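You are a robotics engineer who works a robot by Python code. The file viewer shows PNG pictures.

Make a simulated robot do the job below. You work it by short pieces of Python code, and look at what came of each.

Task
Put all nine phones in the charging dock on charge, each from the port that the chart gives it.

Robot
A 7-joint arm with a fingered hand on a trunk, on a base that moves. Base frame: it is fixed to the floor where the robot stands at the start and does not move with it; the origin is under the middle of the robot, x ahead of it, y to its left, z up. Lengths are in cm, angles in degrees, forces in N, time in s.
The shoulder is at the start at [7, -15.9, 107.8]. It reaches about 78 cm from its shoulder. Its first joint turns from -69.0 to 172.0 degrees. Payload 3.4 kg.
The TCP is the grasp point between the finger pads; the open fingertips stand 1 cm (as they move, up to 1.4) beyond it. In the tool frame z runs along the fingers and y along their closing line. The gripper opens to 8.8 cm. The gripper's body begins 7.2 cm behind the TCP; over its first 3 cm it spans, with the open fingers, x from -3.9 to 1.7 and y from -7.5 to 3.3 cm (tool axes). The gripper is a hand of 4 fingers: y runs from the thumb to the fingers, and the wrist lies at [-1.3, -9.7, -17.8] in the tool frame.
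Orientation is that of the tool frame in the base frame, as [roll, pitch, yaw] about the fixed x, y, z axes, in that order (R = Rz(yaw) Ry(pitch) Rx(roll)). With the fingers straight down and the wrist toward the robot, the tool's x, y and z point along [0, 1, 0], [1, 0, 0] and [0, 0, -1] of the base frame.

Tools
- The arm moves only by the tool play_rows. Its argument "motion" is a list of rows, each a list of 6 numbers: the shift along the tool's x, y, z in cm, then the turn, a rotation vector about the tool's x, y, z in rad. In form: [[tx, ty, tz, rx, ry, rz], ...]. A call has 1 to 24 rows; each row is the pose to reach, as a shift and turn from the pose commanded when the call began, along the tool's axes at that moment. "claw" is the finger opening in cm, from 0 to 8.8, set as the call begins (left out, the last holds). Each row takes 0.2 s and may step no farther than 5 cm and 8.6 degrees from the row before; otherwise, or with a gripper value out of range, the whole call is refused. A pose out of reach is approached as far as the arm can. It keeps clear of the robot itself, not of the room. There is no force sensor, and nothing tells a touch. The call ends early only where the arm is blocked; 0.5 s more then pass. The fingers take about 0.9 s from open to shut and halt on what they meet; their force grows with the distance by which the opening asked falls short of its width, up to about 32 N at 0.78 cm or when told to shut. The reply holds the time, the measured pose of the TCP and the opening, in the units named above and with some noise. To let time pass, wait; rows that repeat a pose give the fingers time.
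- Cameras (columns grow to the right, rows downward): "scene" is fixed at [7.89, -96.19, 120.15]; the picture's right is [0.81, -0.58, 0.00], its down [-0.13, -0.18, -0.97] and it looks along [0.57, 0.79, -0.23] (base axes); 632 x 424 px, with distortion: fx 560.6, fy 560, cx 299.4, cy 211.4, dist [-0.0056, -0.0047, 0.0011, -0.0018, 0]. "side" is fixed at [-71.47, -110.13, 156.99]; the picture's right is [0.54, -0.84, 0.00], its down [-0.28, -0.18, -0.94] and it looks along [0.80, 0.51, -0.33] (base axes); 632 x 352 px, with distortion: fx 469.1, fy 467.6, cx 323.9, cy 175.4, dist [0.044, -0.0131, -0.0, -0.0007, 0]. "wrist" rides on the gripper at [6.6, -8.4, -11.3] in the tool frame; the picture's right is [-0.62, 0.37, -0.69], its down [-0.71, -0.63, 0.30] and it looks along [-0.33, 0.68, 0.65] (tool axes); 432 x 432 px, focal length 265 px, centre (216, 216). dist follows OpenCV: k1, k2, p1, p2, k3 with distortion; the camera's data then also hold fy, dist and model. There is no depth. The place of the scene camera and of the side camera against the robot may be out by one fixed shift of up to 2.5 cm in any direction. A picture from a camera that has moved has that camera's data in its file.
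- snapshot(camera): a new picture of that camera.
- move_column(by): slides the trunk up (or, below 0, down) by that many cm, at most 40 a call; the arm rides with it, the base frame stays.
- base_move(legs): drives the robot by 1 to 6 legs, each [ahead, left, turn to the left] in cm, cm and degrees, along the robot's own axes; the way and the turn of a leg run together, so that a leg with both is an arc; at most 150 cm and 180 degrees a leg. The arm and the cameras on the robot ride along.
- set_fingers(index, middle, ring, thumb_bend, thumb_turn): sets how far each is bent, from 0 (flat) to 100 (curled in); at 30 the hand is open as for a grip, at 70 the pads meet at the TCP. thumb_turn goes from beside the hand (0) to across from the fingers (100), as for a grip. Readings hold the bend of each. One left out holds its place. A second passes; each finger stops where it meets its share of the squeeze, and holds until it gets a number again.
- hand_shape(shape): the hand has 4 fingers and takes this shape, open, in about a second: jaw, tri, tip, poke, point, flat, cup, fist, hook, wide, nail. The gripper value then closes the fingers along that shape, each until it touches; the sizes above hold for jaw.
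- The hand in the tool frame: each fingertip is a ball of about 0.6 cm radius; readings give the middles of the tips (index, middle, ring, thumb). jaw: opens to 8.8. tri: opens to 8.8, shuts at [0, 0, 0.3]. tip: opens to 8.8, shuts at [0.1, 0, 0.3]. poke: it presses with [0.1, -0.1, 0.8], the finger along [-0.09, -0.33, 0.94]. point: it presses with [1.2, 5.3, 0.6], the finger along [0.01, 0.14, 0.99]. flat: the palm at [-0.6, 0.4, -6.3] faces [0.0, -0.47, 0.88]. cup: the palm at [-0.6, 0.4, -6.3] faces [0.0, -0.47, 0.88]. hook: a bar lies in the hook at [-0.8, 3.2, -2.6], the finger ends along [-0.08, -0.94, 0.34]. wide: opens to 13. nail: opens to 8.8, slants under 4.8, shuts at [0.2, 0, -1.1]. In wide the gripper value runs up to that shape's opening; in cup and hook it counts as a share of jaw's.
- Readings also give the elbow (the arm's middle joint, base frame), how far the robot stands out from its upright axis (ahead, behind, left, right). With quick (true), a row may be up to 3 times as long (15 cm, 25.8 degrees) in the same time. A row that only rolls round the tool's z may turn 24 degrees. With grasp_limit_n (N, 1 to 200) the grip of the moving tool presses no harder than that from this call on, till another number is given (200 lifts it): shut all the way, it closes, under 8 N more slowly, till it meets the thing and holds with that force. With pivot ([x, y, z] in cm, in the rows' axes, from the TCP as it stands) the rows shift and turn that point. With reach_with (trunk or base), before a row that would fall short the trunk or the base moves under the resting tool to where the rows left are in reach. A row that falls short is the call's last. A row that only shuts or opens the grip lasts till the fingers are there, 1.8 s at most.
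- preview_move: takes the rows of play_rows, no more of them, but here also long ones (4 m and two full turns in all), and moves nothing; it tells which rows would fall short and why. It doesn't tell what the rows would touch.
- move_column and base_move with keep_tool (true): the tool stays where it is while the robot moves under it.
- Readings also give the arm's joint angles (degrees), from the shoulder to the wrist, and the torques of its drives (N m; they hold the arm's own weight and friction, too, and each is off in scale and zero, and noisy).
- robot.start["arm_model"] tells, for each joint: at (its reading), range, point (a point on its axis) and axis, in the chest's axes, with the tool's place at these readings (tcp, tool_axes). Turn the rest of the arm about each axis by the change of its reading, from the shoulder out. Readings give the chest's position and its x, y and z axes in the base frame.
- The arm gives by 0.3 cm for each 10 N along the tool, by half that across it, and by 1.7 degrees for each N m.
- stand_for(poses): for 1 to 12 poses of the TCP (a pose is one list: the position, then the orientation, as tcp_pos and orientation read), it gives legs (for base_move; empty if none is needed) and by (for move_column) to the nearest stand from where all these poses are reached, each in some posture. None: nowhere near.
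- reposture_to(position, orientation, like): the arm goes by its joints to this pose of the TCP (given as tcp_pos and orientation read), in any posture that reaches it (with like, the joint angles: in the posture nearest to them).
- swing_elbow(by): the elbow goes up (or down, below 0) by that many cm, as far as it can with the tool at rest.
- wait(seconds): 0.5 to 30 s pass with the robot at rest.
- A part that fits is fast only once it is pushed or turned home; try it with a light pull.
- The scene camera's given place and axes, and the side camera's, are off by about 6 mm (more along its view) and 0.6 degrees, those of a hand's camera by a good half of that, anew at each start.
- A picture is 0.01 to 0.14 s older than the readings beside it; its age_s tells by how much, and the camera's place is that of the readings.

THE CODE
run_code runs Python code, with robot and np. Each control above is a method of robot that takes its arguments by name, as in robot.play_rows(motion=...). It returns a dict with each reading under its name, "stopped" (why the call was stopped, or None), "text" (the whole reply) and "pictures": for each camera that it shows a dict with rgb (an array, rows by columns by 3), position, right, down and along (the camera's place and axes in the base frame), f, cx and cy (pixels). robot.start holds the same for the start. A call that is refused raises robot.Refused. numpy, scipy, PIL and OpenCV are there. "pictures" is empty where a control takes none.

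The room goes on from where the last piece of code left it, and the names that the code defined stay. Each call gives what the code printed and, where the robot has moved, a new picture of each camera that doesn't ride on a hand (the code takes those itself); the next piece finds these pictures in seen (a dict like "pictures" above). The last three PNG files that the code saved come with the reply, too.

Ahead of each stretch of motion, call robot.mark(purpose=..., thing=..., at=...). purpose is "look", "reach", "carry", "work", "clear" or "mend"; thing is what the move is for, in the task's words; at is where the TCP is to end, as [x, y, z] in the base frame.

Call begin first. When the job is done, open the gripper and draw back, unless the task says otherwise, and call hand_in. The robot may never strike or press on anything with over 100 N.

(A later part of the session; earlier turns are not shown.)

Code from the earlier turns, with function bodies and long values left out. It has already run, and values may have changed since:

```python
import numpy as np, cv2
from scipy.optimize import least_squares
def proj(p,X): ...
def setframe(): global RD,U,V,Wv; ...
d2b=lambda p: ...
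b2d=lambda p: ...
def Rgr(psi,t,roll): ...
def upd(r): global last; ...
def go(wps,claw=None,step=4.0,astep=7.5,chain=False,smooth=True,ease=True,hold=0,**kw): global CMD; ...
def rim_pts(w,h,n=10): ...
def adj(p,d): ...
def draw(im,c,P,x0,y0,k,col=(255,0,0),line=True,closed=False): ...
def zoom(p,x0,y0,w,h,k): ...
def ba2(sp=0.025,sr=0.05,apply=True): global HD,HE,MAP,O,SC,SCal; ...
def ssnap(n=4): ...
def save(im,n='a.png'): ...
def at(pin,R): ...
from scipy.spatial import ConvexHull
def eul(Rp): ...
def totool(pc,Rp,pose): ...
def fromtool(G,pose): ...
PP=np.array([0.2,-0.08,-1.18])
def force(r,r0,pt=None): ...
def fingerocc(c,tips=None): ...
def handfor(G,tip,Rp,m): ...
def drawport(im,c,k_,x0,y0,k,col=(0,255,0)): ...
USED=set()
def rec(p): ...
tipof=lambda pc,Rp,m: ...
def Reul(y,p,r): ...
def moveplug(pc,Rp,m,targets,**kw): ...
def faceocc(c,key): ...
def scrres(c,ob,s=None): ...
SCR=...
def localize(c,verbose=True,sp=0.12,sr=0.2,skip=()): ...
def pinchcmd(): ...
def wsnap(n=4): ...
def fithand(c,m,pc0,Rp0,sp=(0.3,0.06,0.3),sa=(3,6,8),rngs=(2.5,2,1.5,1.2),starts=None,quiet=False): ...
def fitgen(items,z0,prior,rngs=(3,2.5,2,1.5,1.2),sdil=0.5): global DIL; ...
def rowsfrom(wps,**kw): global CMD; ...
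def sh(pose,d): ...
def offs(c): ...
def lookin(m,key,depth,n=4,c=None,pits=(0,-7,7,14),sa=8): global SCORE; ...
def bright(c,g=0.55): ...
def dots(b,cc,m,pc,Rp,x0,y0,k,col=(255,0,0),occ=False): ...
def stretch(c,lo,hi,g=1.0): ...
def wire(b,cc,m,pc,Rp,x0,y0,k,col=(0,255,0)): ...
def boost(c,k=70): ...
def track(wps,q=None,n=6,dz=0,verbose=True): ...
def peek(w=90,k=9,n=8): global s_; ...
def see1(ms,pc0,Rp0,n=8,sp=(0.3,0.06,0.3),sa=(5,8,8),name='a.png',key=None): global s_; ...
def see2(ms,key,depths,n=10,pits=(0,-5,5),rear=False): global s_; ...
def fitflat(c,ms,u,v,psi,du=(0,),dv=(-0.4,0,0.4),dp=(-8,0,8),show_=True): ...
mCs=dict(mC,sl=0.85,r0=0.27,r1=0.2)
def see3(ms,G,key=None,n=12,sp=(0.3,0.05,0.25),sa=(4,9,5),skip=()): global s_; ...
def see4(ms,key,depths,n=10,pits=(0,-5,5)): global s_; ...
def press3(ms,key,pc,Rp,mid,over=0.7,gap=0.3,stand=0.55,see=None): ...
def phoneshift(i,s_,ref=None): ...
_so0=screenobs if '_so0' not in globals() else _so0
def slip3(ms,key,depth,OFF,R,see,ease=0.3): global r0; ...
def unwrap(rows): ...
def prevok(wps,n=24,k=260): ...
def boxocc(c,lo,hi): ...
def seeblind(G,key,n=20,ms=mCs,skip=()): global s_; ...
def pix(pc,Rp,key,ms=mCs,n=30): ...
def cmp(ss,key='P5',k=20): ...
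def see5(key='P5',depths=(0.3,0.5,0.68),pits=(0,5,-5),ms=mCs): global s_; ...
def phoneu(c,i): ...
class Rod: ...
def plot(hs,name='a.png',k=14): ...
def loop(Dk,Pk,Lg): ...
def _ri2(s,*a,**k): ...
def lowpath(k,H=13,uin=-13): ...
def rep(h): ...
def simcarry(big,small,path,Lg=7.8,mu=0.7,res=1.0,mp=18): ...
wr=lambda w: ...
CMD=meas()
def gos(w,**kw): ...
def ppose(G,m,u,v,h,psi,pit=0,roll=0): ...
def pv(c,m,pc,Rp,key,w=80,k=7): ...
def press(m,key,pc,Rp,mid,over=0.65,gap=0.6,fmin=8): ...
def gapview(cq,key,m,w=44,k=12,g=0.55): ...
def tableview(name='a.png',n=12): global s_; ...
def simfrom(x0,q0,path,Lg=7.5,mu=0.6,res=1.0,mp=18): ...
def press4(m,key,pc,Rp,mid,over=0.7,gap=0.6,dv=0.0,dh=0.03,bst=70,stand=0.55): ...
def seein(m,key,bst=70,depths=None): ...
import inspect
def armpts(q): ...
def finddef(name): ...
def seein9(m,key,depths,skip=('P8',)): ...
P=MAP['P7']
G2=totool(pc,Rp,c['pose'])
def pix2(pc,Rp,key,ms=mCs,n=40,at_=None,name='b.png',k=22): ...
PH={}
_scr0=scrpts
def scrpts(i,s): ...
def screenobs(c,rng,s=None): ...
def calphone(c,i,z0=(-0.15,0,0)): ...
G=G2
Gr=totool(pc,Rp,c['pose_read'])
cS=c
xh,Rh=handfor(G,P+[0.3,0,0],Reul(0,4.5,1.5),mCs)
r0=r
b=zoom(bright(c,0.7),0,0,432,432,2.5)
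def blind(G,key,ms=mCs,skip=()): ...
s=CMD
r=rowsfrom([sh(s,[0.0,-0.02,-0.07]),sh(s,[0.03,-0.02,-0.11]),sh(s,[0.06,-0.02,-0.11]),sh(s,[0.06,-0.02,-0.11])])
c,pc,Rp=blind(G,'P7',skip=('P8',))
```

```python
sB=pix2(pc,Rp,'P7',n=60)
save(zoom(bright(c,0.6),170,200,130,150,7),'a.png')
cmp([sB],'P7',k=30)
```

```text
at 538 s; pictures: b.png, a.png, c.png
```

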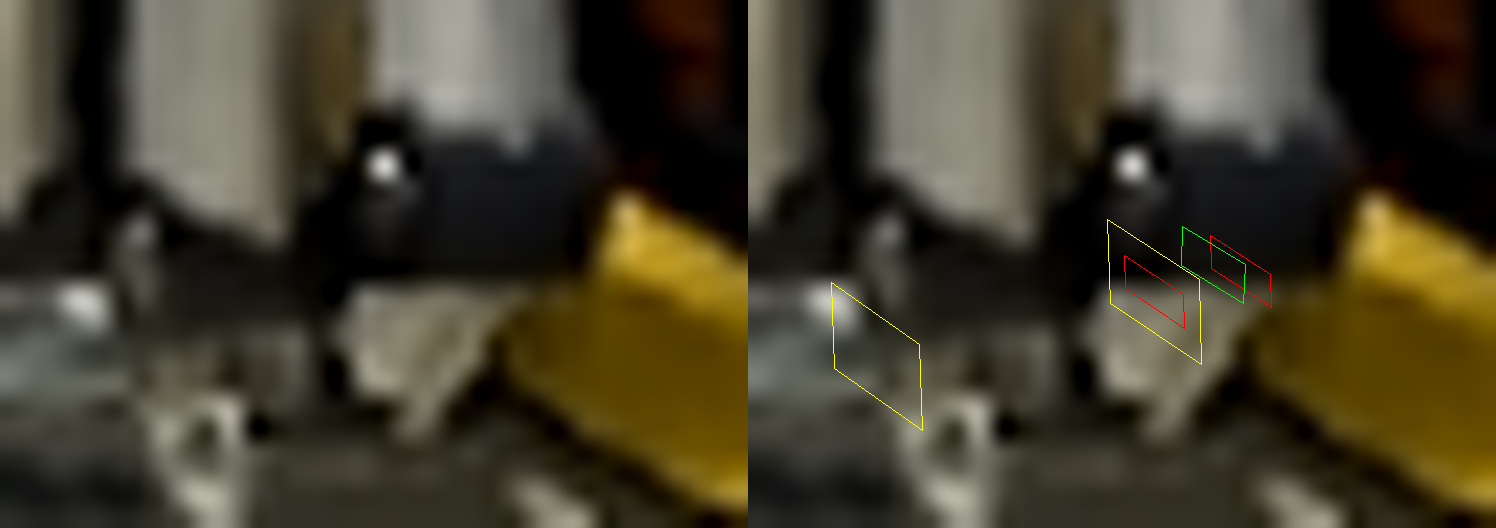

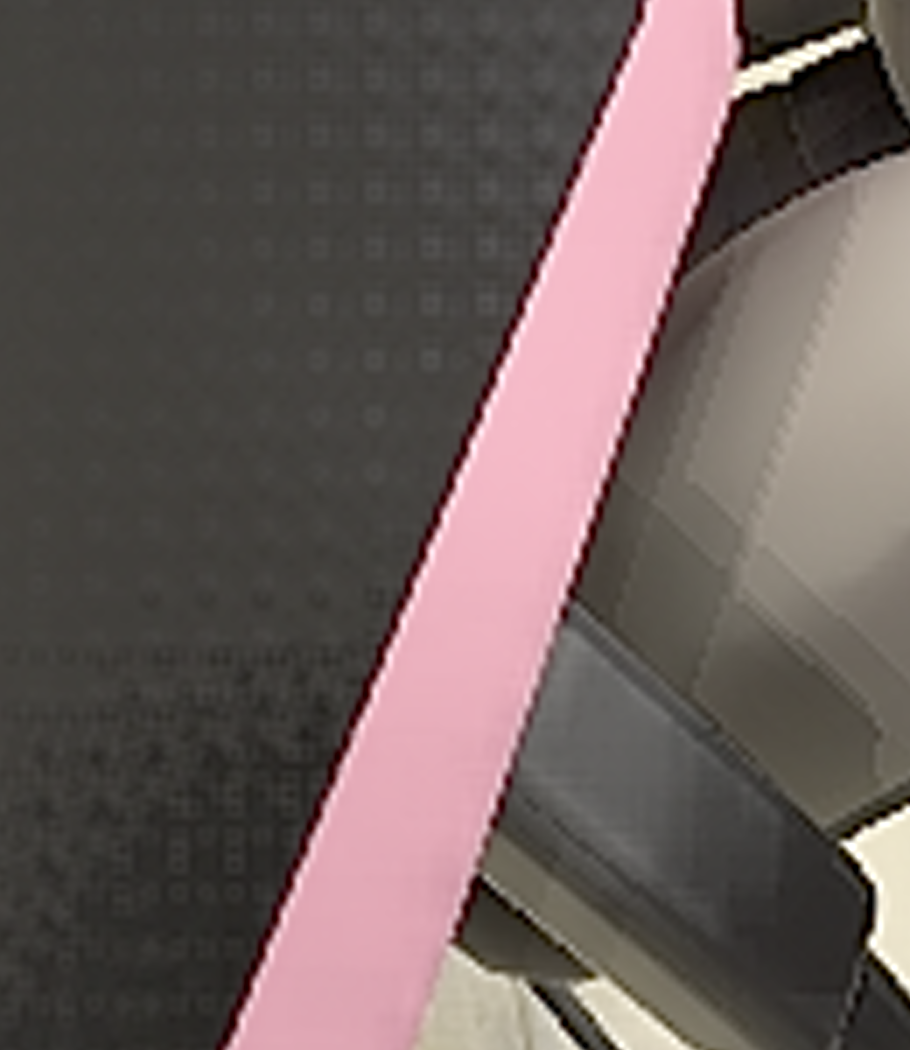

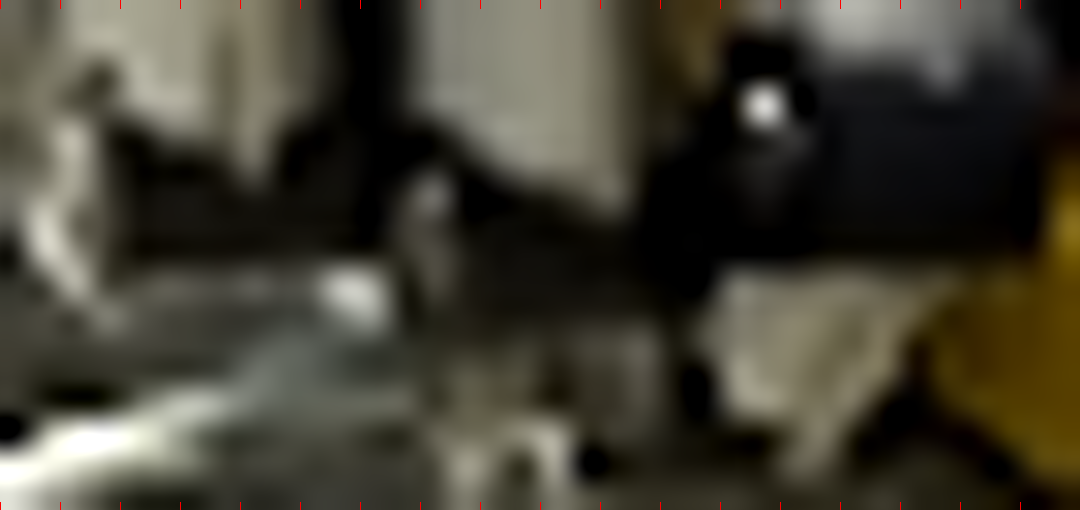

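```python
robot.mark(purpose='look',thing='small plug before the yellow phone',at=d2b(P+[-3,0,-0.6]).round(1).tolist())
tp_=tipof(pc,Rp,mCs)
r=moveplug(pc,Rp,mCs,[(tp_+[-0.7,0,0.03],Rp),(P+[-0.8,0,0.0],Reul(0,29,3))],step=0.6,astep=6,hold=1); r0=r
c=fingerocc(localize(wsnap(20),sr=0.3,skip=('P7',))); boost(c,80); Q=MAP['P6']+[-0.29,-0.06,0]; c['occ'].append(boxocc(c,Q+[-2.2,-0.46,-0.42],Q+[0,0.46,0.42])); c['occ'].append(boxocc(c,Q+[-5,-0.3,-0.4],Q+[0,0.3,0.3])); c=faceocc(c,'P7')
pg,Rg_=fromtool(G,c['pose']); print('as held before',tipof(pg,Rg_,mCs),eul(Rg_))
pc,Rp=fithand(c,mCs,pg,Rg_,sp=(0.25,0.025,0.2),sa=(3,8,2)); G2=totool(pc,Rp,c['pose']); print('tip',tipof(pc,Rp,mCs),eul(Rp),G2[0],c['tips'][[0,3]].mean(0),last['opening'],offs(c))
pv(c,mCs,pc,Rp,'P7',w=80,k=9); sC=pix2(pc,Rp,'P7',n=60)
```

```text
rows 7 t 539.5 tcp [-2.87 -9.66  5.55] err [ 0.27 -0.13  0.01] ang 0.25 open 0.7 q [112, -6, 17, 76, 97, 53, -6]
loc: tcp shift [-0.08  0.12 -0.02] rot [-0.08 -0.3   0.2 ] sd [0.02 0.02 0.02] {'P8': 0.1, 'T13': 0.0} edges 93 0.12
as held before [-1.35 -9.43  7.26] [ 0.09 28.35  3.33]
fit d [-0.05  0.   -0.06  0.09  0.    0.01] sd [1.99 1.93 1.27] rms 0.14 score 0.64
tip [-1.36 -9.42  7.18] [ 0.1  28.35  3.42] [ 0.43 -0.15 -0.69] [ 0.24 -0.26 -1.02] 0.7 [-0.2   0.01  0.01]
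at 540 s; pictures: scene, side, a.png, b.png
```

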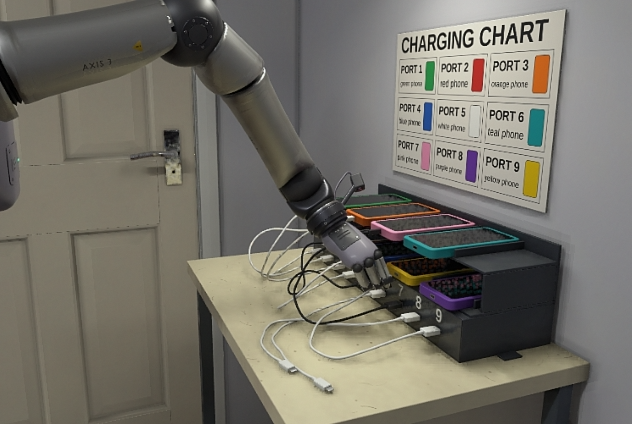

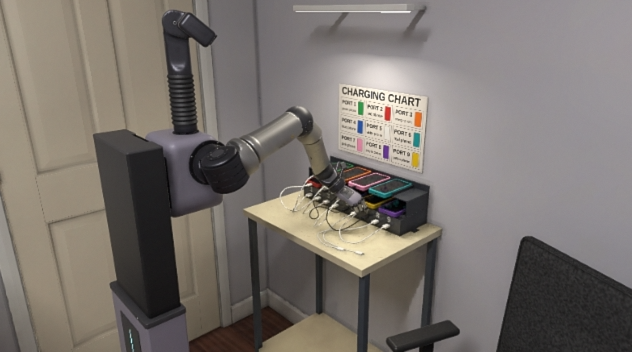

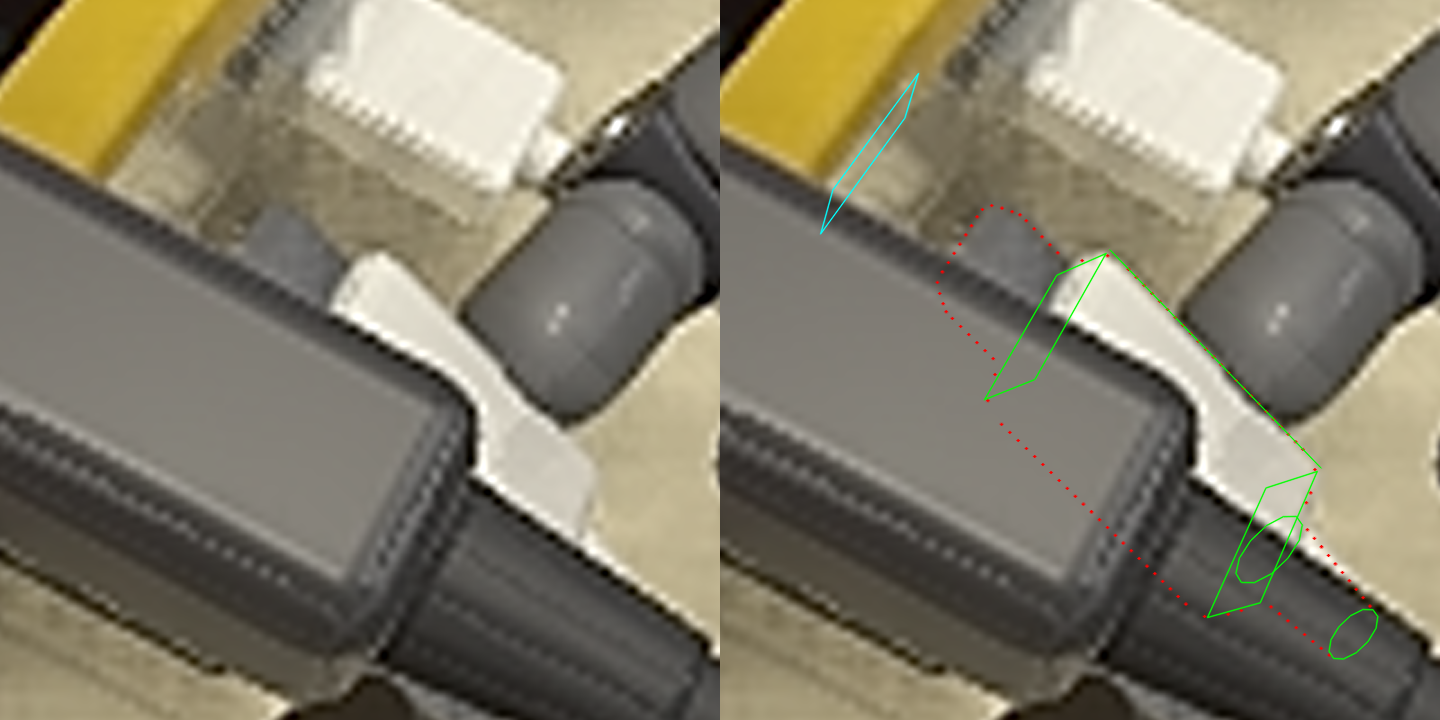

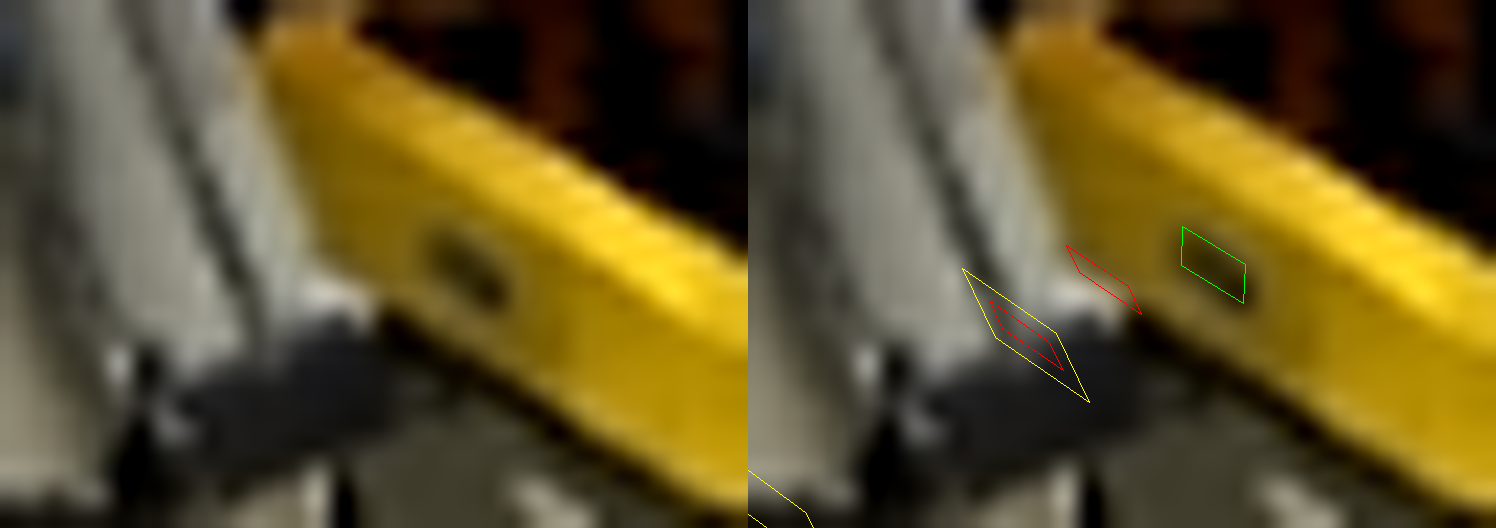

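```python
G=G2
robot.mark(purpose='work',thing='small plug into the yellow phone',at=xh.round(1).tolist())
r=moveplug(pc,Rp,mCs,[(P+[-0.55,-0.15,-0.05],Reul(0,3,1))],step=0.6,astep=6,hold=1); r0=r
c,pc,Rp=blind(G,'P7',skip=('P8',))
```

```text
rows 6 t 541.0 tcp [-3.16 -9.82  6.55] err [0.32 0.07 0.06] ang 0.14 open 0.7 q [101, -4, 27, 48, 114, 77, -47]
loc: tcp shift [-0.09 -0.15 -0.21] rot [-0.38 -0.28 -0.07] sd [0.02 0.03 0.02]  edges 52 0.11
tip [-1.12 -9.83  7.17] [-0.09  3.59  0.53] tips [[-3.02, -10.73, 7.36], [-3.17, -8.68, 7.4]] open 0.7 offs [-0.22  0.08  0.15]
at 541 s; pictures: scene, side
```

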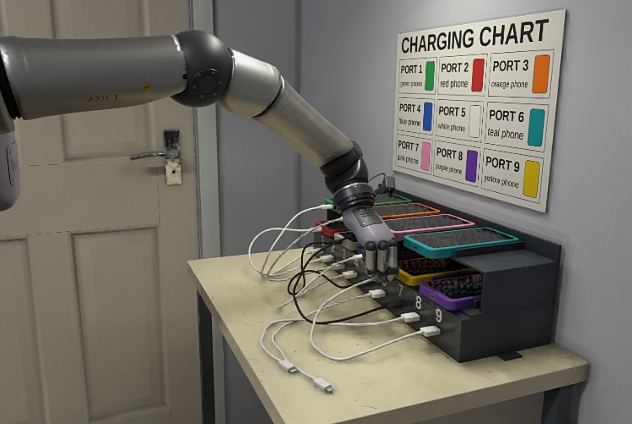

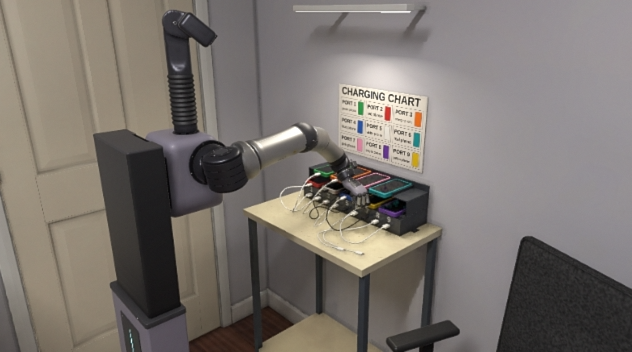

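```python
s=CMD; r=rowsfrom([sh(s,[0.12,0.16,0.05]),sh(s,[0.3,0.22,0.07]),sh(s,[0.3,0.22,0.07])]); print(force(r,r0,PP)); r0=r
c,pc,Rp=blind(G,'P7',skip=('P8',)); e_=P-tipof(pc,Rp,mCs); print(e_)
if abs(e_[1])<0.12 and abs(e_[2])<0.12:
    s=CMD; d=np.array([0,e_[1],e_[2]-0.01]); r=rowsfrom([sh(s,d+[0.05,0,0]),sh(s,d+[e_[0]+0.05,0,0]),sh(s,d+[e_[0]+0.2,0,0]),sh(s,d+[e_[0]+0.2,0,0])]); print(force(r,r0,PP))
    c,pc,Rp=blind(G,'P7',skip=('P8',))
```

```text
(array([-0.46,  0.95,  0.51]), np.float64(2.091269368624683))
loc: tcp shift [ 0.06 -0.13 -0.11] rot [-0.34 -0.35 -0.05] sd [0.02 0.03 0.02]  edges 54 0.09
tip [-0.82 -9.67  7.31] [-0.13  3.61  0.42] tips [[-2.72, -10.57, 7.49], [-2.88, -8.52, 7.53]] open 0.7 offs [-0.22  0.13  0.08]
[ 0.2   0.06 -0.05]
(array([-2.04,  0.03,  1.12]), np.float64(1.684639518134815))
loc: tcp shift [ 0.01 -0.06 -0.12] rot [-0.31 -0.47 -0.06] sd [0.02 0.03 0.02]  edges 54 0.12
tip [-0.53 -9.6   7.27] [-0.2   3.53  0.45] tips [[-2.43, -10.51, 7.46], [-2.58, -8.45, 7.5]] open 0.7 offs [-0.11  0.12  0.06]
at 543 s; pictures: scene, side
```

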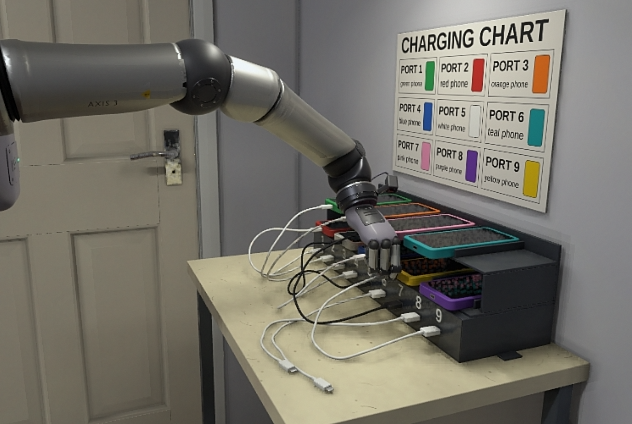

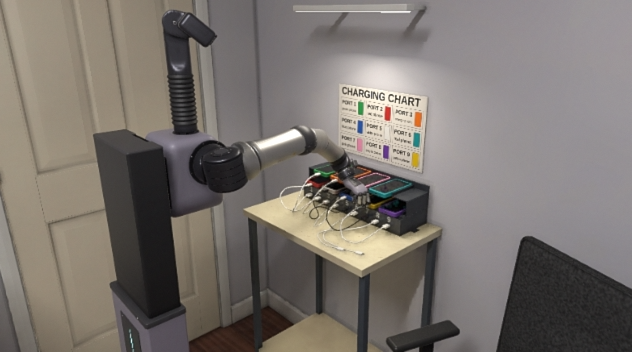

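```python
def jointfit(c0_,i=6):
    base=dict(c0_); ph0=PH[i].copy(); ob=screenobs(c0_,4)
    def res(z):
        PH[i]=ph0+z[6:]; return np.r_[scrres(adj(base,z[:6]),ob)/0.5,z[:3]/0.15,z[3:6]/0.3,z[6]/1,z[7]/0.1,z[8]/0.5]
    so=least_squares(res,np.zeros(9),loss='soft_l1'); cc=adj(base,so.x[:6]); sd=np.sqrt(np.diag(np.linalg.inv(so.jac.T@so.jac))); print('phone',(ph0+so.x[6:]).round(3),'sd',sd[6:].round(3),'cam shift',((cc['position']-c0_['position'])@RD).round(3),so.x[3:6].round(2)); PH[i]=ph0; return ph0+so.x[6:]
jointfit(cS); ph=jointfit(c)
save(zoom(bright(c,0.6),150,130,200,230,5),'a.png')
s_=ssnap(30); us=proj(s_,d2b([-1,-8,13]))[0]; save(zoom(bright(s_,0.7),us[0]-45,us[1]-30,80,70,14),'b.png')
```

```text
phone [-0.28 -0.05  0.3 ] sd [0.02 0.03 0.3 ] cam shift [-0.    0.02  0.01] [ 0.    0.06 -0.12]
phone [-0.28 -0.04  0.37] sd [0.03 0.03 0.25] cam shift [ 0.01  0.03 -0.01] [-0.07 -0.07 -0.03]
at 543 s; pictures: a.png, b.png
```

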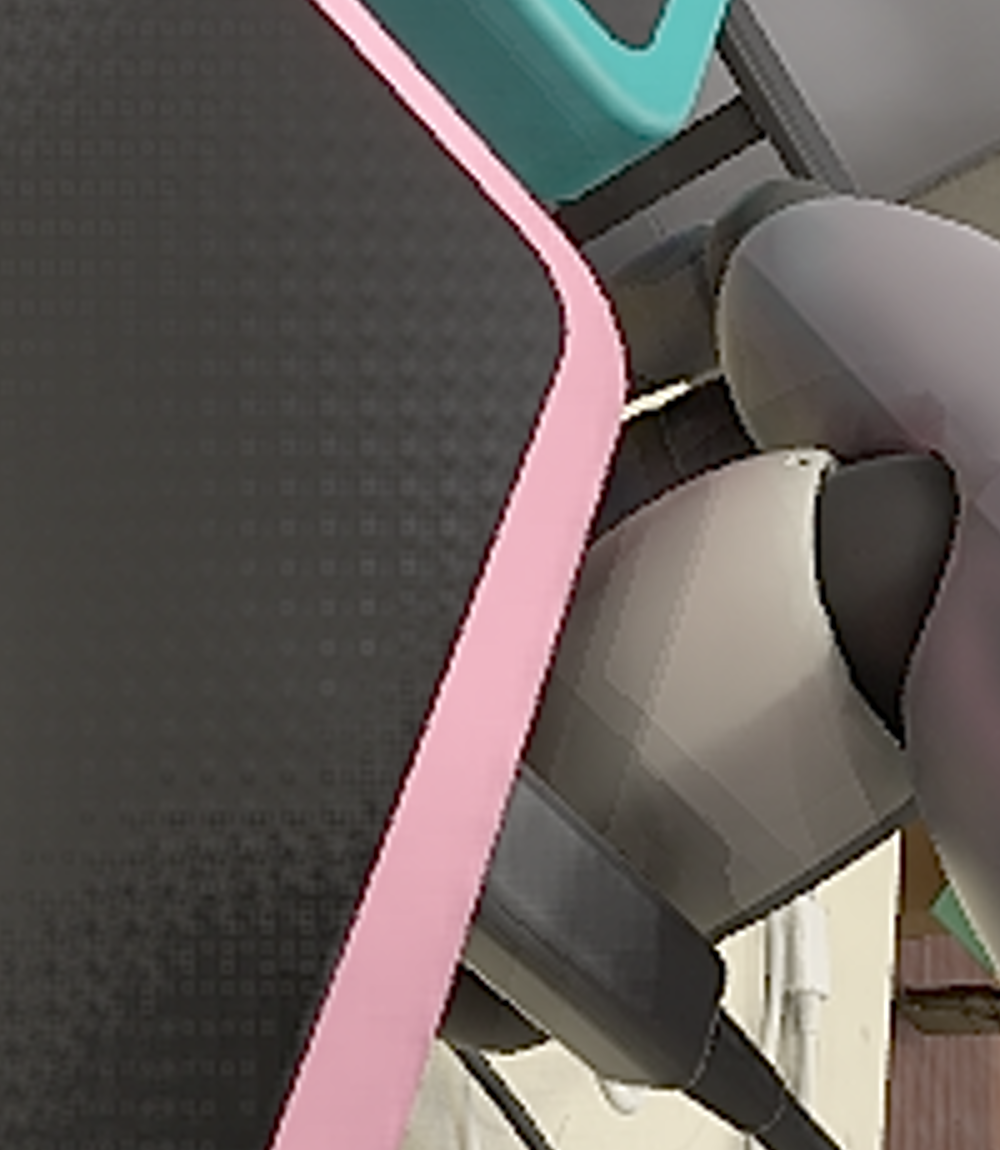

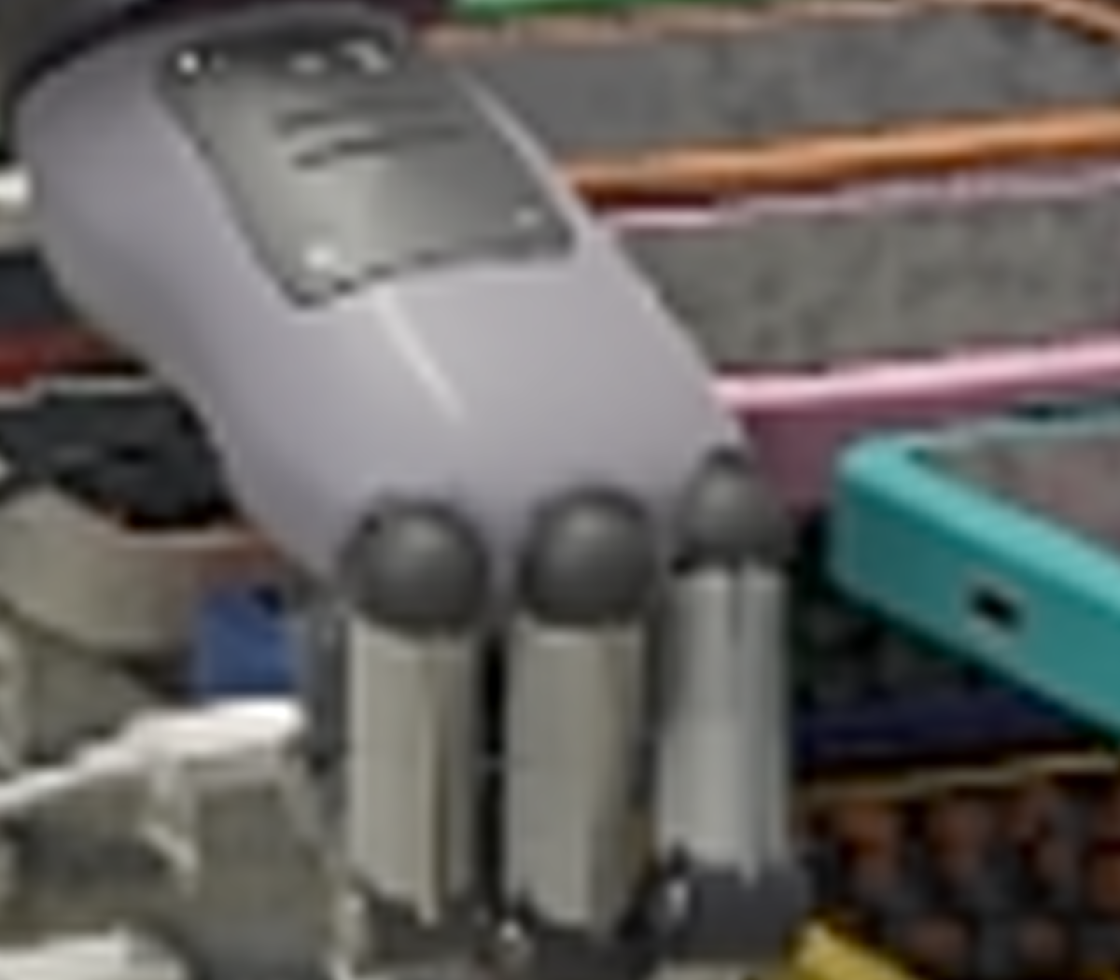

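```python
sW=CMD
pts=[(0.15,-0.02),(0.15,-0.04),(-0.15,-0.06),(-0.15,-0.08),(0.15,-0.10),(0.15,-0.12),(-0.12,-0.13),(-0.12,-0.13),(0,-0.12),(0,-0.12)]
r=rowsfrom([sh(sW,[0.02,a,b]) for a,b in pts]); print(force(r,r0,PP))
c,pc,Rp=blind(G,'P7',skip=('P8',))
```

```text
(array([-1.23, -0.82, -0.56]), np.float64(1.838992943611875))
loc: tcp shift [ 0.01 -0.11 -0.12] rot [-0.25 -0.19 -0.04] sd [0.02 0.03 0.02]  edges 55 0.10
tip [-0.47 -9.67  7.23] [-0.14  3.67  0.4 ] tips [[-2.4, -10.61, 7.42], [-2.46, -8.61, 7.53]] open 0.69 offs [-0.14  0.19 -0.02]
at 545 s; pictures: scene, side
```

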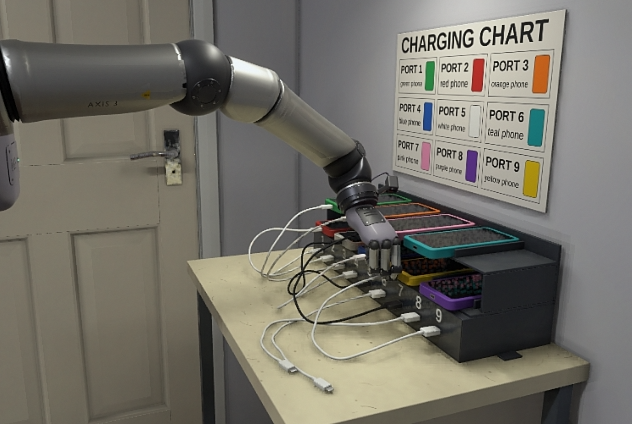

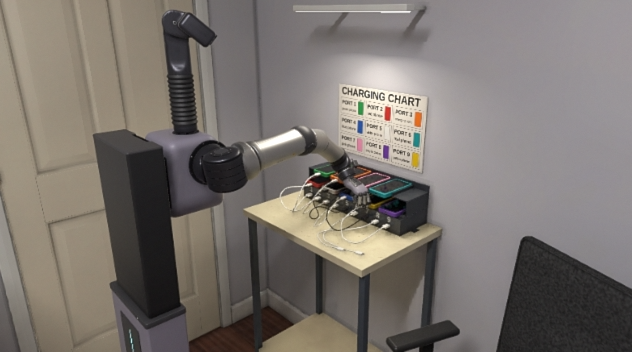

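```python
s=CMD; r=rowsfrom([sh(s,[0.1,0.03,0]),sh(s,[0.2,0.04,0]),sh(s,[0.2,0.04,0])]); print(force(r,r0,PP))
c,pc,Rp=blind(G,'P7',skip=('P8',))
```

```text
(array([-2.38, -1.04, -0.29]), np.float64(1.0106563952262881))
loc: tcp shift [ 0.02 -0.12 -0.13] rot [-0.2  -0.22 -0.06] sd [0.02 0.03 0.07]  edges 49 0.14
tip [-0.25 -9.49  7.15] [-0.2   3.65  0.5 ] tips [[-2.14, -10.39, 7.33], [-2.24, -8.43, 7.46]] open 0.64 offs [-0.16  0.05  0.06]
at 546 s; pictures: scene, side
```

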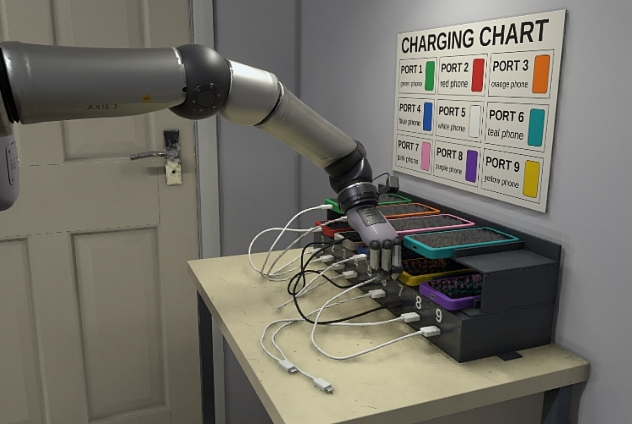

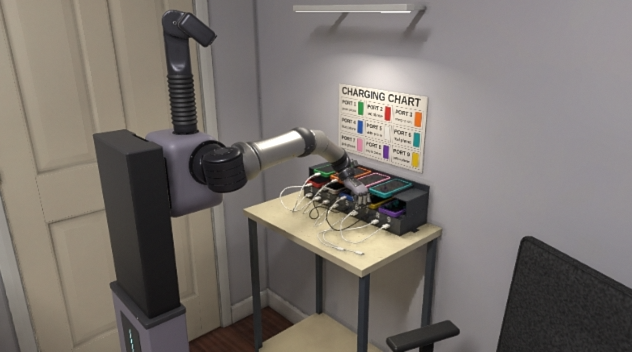

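```python
p=pinchcmd(); print(p)
r=go([at(p+[0,-0.1,-0.17],Rgr(0,15,1)),at(p+[0,-0.2,-0.3],Rgr(0,29,2.5))],step=0.3,astep=5,chain=True,hold=1); print(force(r,r0,PP))
def see7(depths=(0.1,0.3,0.5,0.68),pits=(0,6,12),key='P7',ms=mCs):
    c=fingerocc(localize(wsnap(16),sr=0.3,skip=(key,))); boost(c,80)
    if key=='P7': Q=MAP['P6']+[-0.29,-0.06,0]; c['occ'].append(boxocc(c,Q+[-2.2,-0.46,-0.42],Q+[0,0.46,0.42])); c['occ'].append(boxocc(c,Q+[-5,-0.3,-0.4],Q+[0,0.3,0.3]))
    c=faceocc(c,key); X=d2b(MAP[key]); Pq=np.array([X+a*V+b*U+h*Wv for a in(-2,2) for b in(0.02,2) for h in(-0.5,0.6)]); uv=proj(c,Pq); c['occ'].append(uv[ConvexHull(uv).vertices])
    c,pc,Rp,G=lookin(ms,key,list(depths),c=c,pits=pits); x,R=c['pose']; tp=b2d(x+c['tips'][[0,3]]@R.T); print('tips',tp.round(2).tolist(),'open',last['opening'],'offs',offs(c))
    pv(c,ms,pc,Rp,key,w=76,k=9); return c,pc,Rp,tp.mean(0)
c,pc,Rp,mid=see7(); pix2(pc,Rp,'P7');
```

```text
[-2.45 -9.49  7.57]
rows 7 t 548.1 tcp [-2.02 -9.64  6.24] err [0.03 0.07 0.1 ] ang 0.27 open 0.62 q [112, -6, 18, 73, 100, 54, -10]
(array([-1.3 ,  1.21,  0.07]), np.float64(2.362805524894911))
loc: tcp shift [ 0.06 -0.1  -0.02] rot [-0.1  -0.32  0.15] sd [0.02 0.02 0.02] {'T13': 0.4} edges 68 0.06
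depth 0.17 tip [-0.44 -9.59  7.24] ypr [-1.41  5.07  2.71] rear [-3.27 -9.52  6.98] score 0.43
tips [[-2.12, -10.55, 7.21], [-2.27, -8.65, 7.21]] open 0.62 offs [-0.1   0.02 -0.09]
at 548 s; pictures: scene, side, a.png, b.png
```

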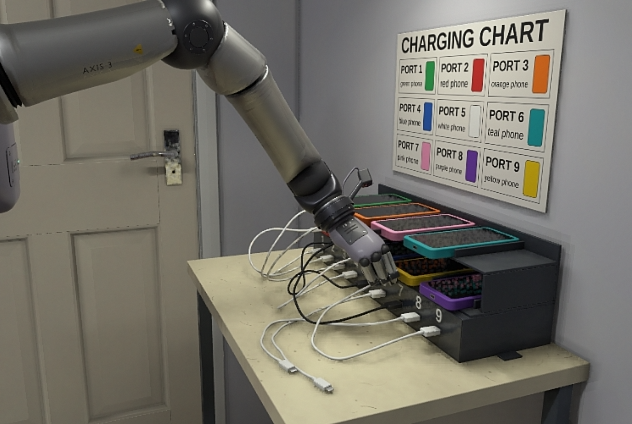

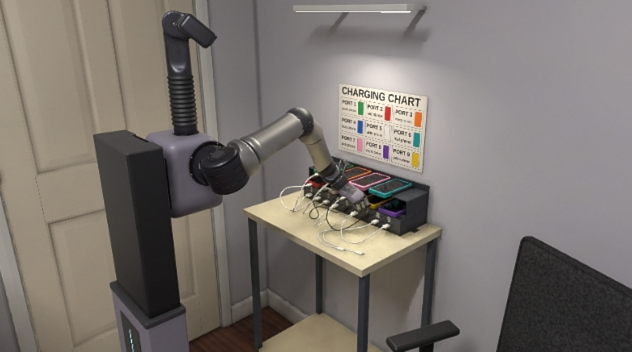

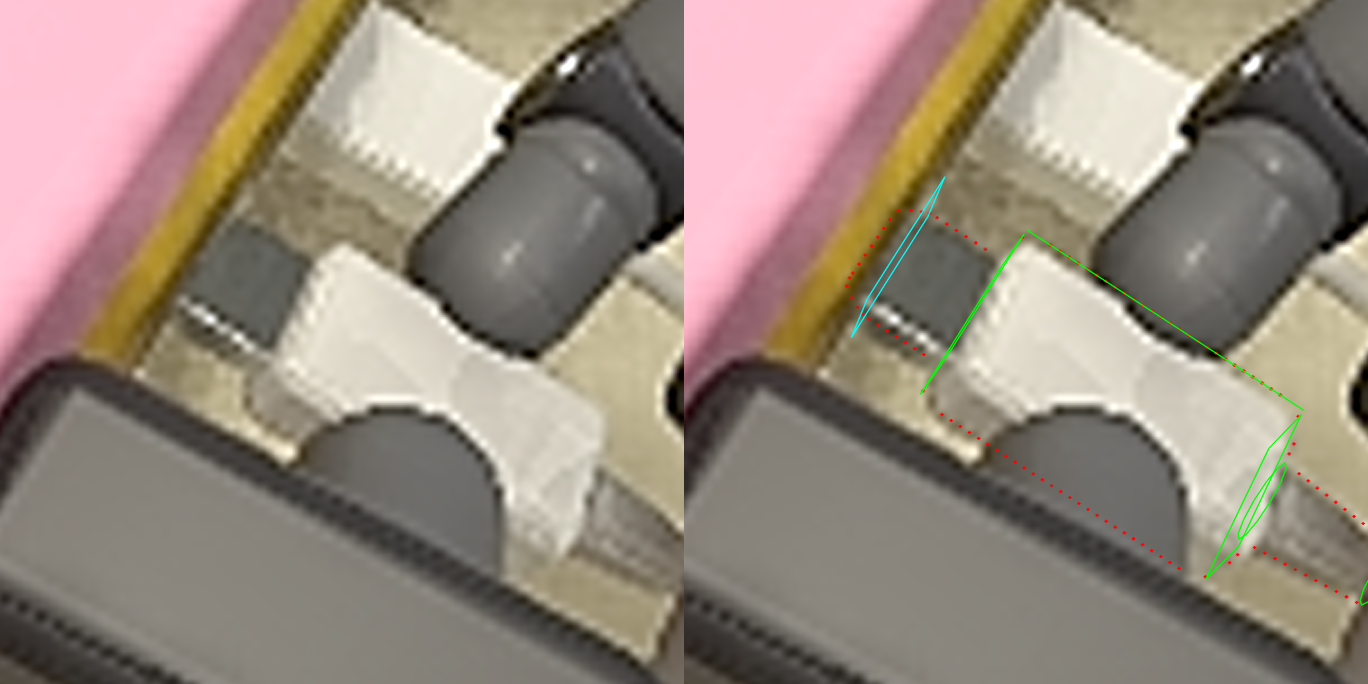

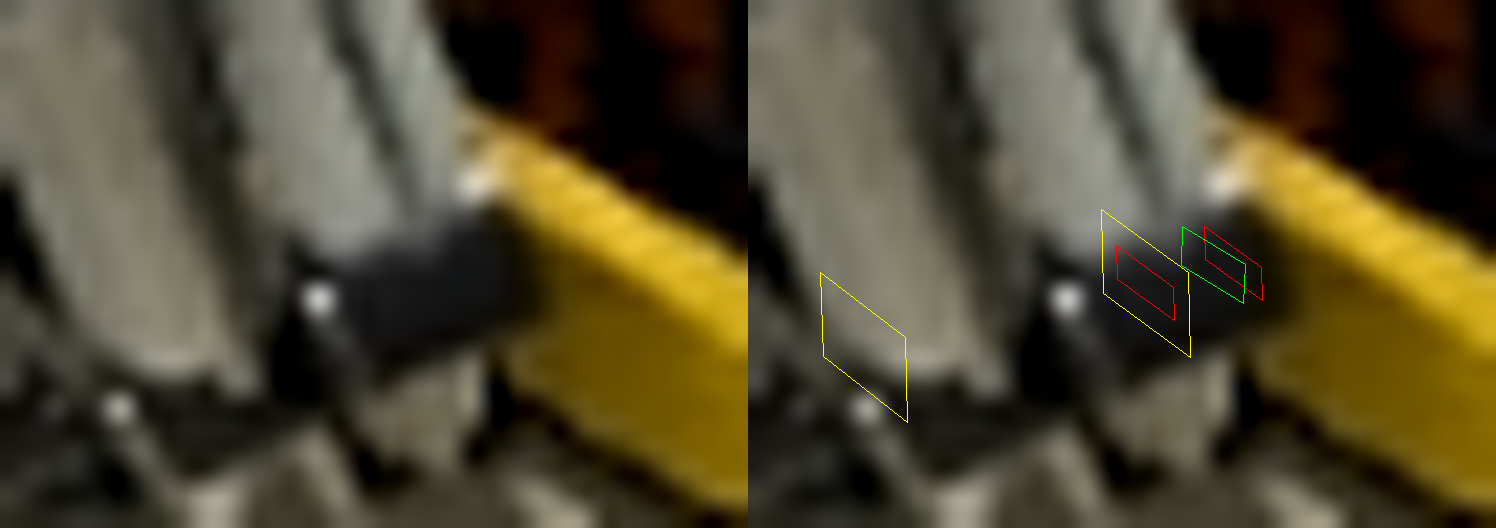

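```python
c=fingerocc(localize(wsnap(40),sr=0.3,skip=('P7',))); boost(c,80); Q=MAP['P6']+[-0.29,-0.06,0]; c['occ'].append(boxocc(c,Q+[-2.2,-0.46,-0.42],Q+[0,0.46,0.42])); c['occ'].append(boxocc(c,Q+[-5,-0.3,-0.4],Q+[0,0.3,0.3])); c=faceocc(c,'P7')
x,R=c['pose']; mid=x+R@c['tips'][[0,3]].mean(0)
for dp in (0.0,0.15):
    p0=d2b(P+[dp-0.68-1.08,0,-0.15]); p0=p0+R[:,1]*((mid-p0)@R[:,1])
    pc,Rp=fithand(c,mCs,p0,Reul(0,5,2),sp=(0.25,0.04,0.25),sa=(3,8,3)); print(tipof(pc,Rp,mCs),eul(Rp),'pinch',(mid-pc)@Rp,DIL)
uw=proj(c,d2b(P+[-0.5,0,0]))[0]; x0,y0=int(uw[0]-17),int(uw[1]-17); a=zoom(stretch(c,30,200,0.8),x0,y0,40,36,19); b=dots(a.copy(),c,mCs,pc,Rp,x0,y0,19); b=wire(b,c,mCs,pc,Rp,x0,y0,19); drawport(b,c,'P7',x0,y0,19,(0,255,255)); save(np.hstack([a,b]))
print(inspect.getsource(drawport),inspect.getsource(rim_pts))
```

```text
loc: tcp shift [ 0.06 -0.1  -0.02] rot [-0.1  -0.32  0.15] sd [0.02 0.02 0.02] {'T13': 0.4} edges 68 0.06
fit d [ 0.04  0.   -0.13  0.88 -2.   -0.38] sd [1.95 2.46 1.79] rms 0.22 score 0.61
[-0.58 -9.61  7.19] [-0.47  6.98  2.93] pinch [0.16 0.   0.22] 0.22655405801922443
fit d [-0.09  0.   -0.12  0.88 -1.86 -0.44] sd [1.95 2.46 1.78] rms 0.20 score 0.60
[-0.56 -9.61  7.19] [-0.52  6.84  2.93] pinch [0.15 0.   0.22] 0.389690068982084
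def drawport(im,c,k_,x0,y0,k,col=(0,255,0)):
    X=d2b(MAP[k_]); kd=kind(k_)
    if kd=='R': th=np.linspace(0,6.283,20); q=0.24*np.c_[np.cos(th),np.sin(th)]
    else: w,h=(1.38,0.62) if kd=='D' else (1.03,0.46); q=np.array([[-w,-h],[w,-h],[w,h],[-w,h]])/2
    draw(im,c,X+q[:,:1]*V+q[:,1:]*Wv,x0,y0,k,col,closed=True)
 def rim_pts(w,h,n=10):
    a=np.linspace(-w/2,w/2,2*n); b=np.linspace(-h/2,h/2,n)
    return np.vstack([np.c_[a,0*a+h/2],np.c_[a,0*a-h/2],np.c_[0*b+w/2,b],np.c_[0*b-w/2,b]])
at 548 s; pictures: a.png
```

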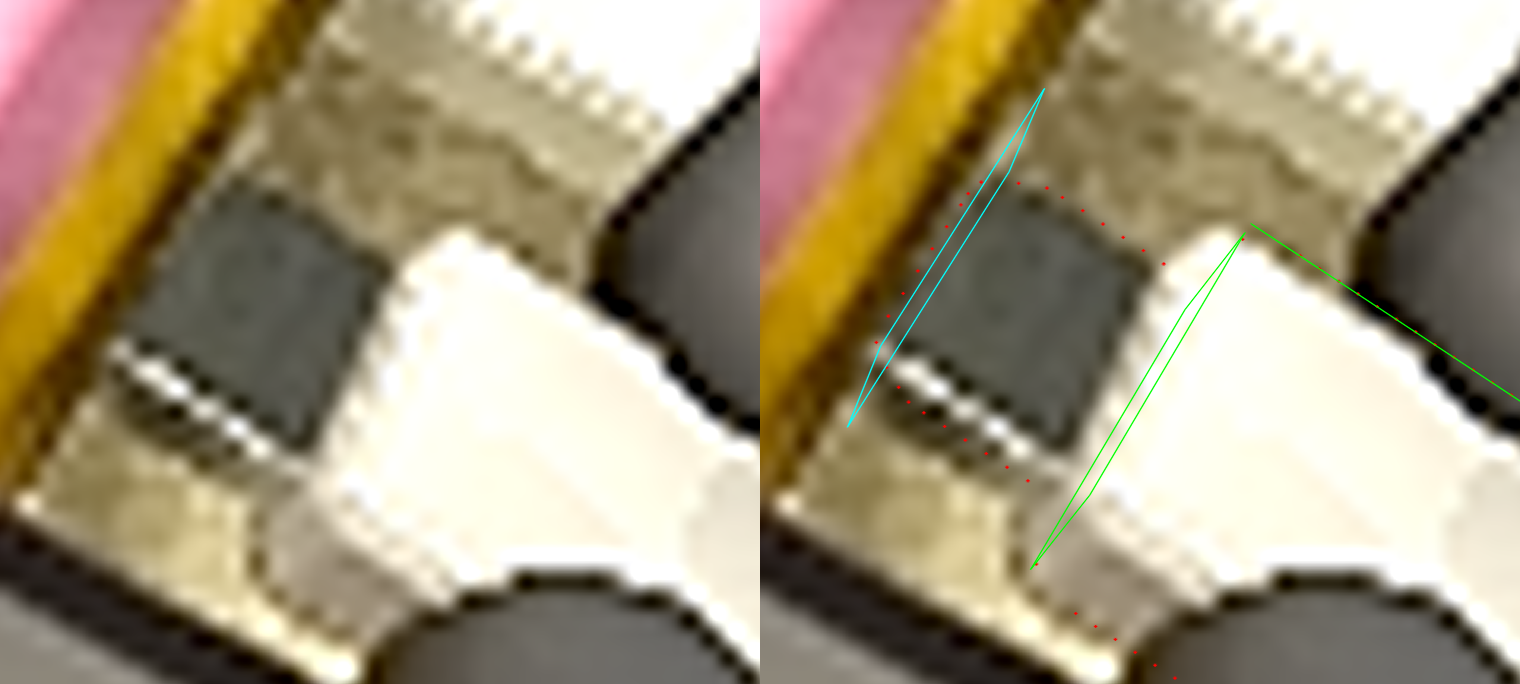

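```python
G=totool(pc,Rp,c['pose']); cprev=c
r=moveplug(pc,Rp,mCs,[(tipof(pc,Rp,mCs)+[-0.32,0,0.0],Rp),(tipof(pc,Rp,mCs)+[-0.32,-0.01,0.12],Reul(0,4.5,1.5))],step=0.3,astep=2,hold=1); r0=r
def close7(G,key='P7',n=30,ms=mCs):
    c=fingerocc(localize(wsnap(n),sr=0.3,skip=(key,))); boost(c,80)
    if key=='P7': Q=MAP['P6']+[-0.29,-0.06,0]; c['occ'].append(boxocc(c,Q+[-2.2,-0.46,-0.42],Q+[0,0.46,0.42])); c['occ'].append(boxocc(c,Q+[-5,-0.3,-0.4],Q+[0,0.3,0.3]))
    c=faceocc(c,key); x,R=c['pose']; mid=x+R@c['tips'][[0,3]].mean(0); P=MAP[key]
    pc,Rp=fithand(c,ms,*fromtool(G,c['pose']),sp=(0.25,0.03,0.2),sa=(3,8,2)); print('tip',tipof(pc,Rp,ms),eul(Rp),'pinch',(mid-pc)@Rp,'open',last['opening'],'offs',offs(c))
    uw=proj(c,d2b(P+[-0.8,0,0]))[0]; x0,y0=int(uw[0]-22),int(uw[1]-22); a=zoom(stretch(c,20,235,0.8),x0,y0,54,50,14); b=dots(a.copy(),c,ms,pc,Rp,x0,y0,14); drawport(b,c,key,x0,y0,14,(0,255,255))
    tp=tipof(pc,Rp,ms); draw(b,c,d2b(np.array([tp,[P[0],tp[1],tp[2]]])),x0,y0,14,(255,0,255)); save(np.hstack([a,b])); return c,pc,Rp,totool(pc,Rp,c['pose'])
c,pc,Rp,G=close7(G)
```

```text
rows 4 t 549.2 tcp [-2.28 -9.84  6.45] err [ 0.14 -0.07  0.13] ang 0.34 open 0.63 q [111, -6, 18, 72, 101, 56, -14]
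loc: tcp shift [ 0.01  0.03 -0.11] rot [-0.07 -0.09  0.11] sd [0.02 0.02 0.02] {'T13': 0.2} edges 68 0.11
fit d [ 0.09 -0.01  0.27  0.87 -7.72 -0.49] sd [1.94 2.61 1.23] rms 0.22 score 0.43
tip [-0.81 -9.67  7.76] [-0.69 12.49  2.48] pinch [0.1  0.02 0.05] open 0.63 offs [-0.15  0.04 -0.02]
at 549 s; pictures: scene, side, a.png
```

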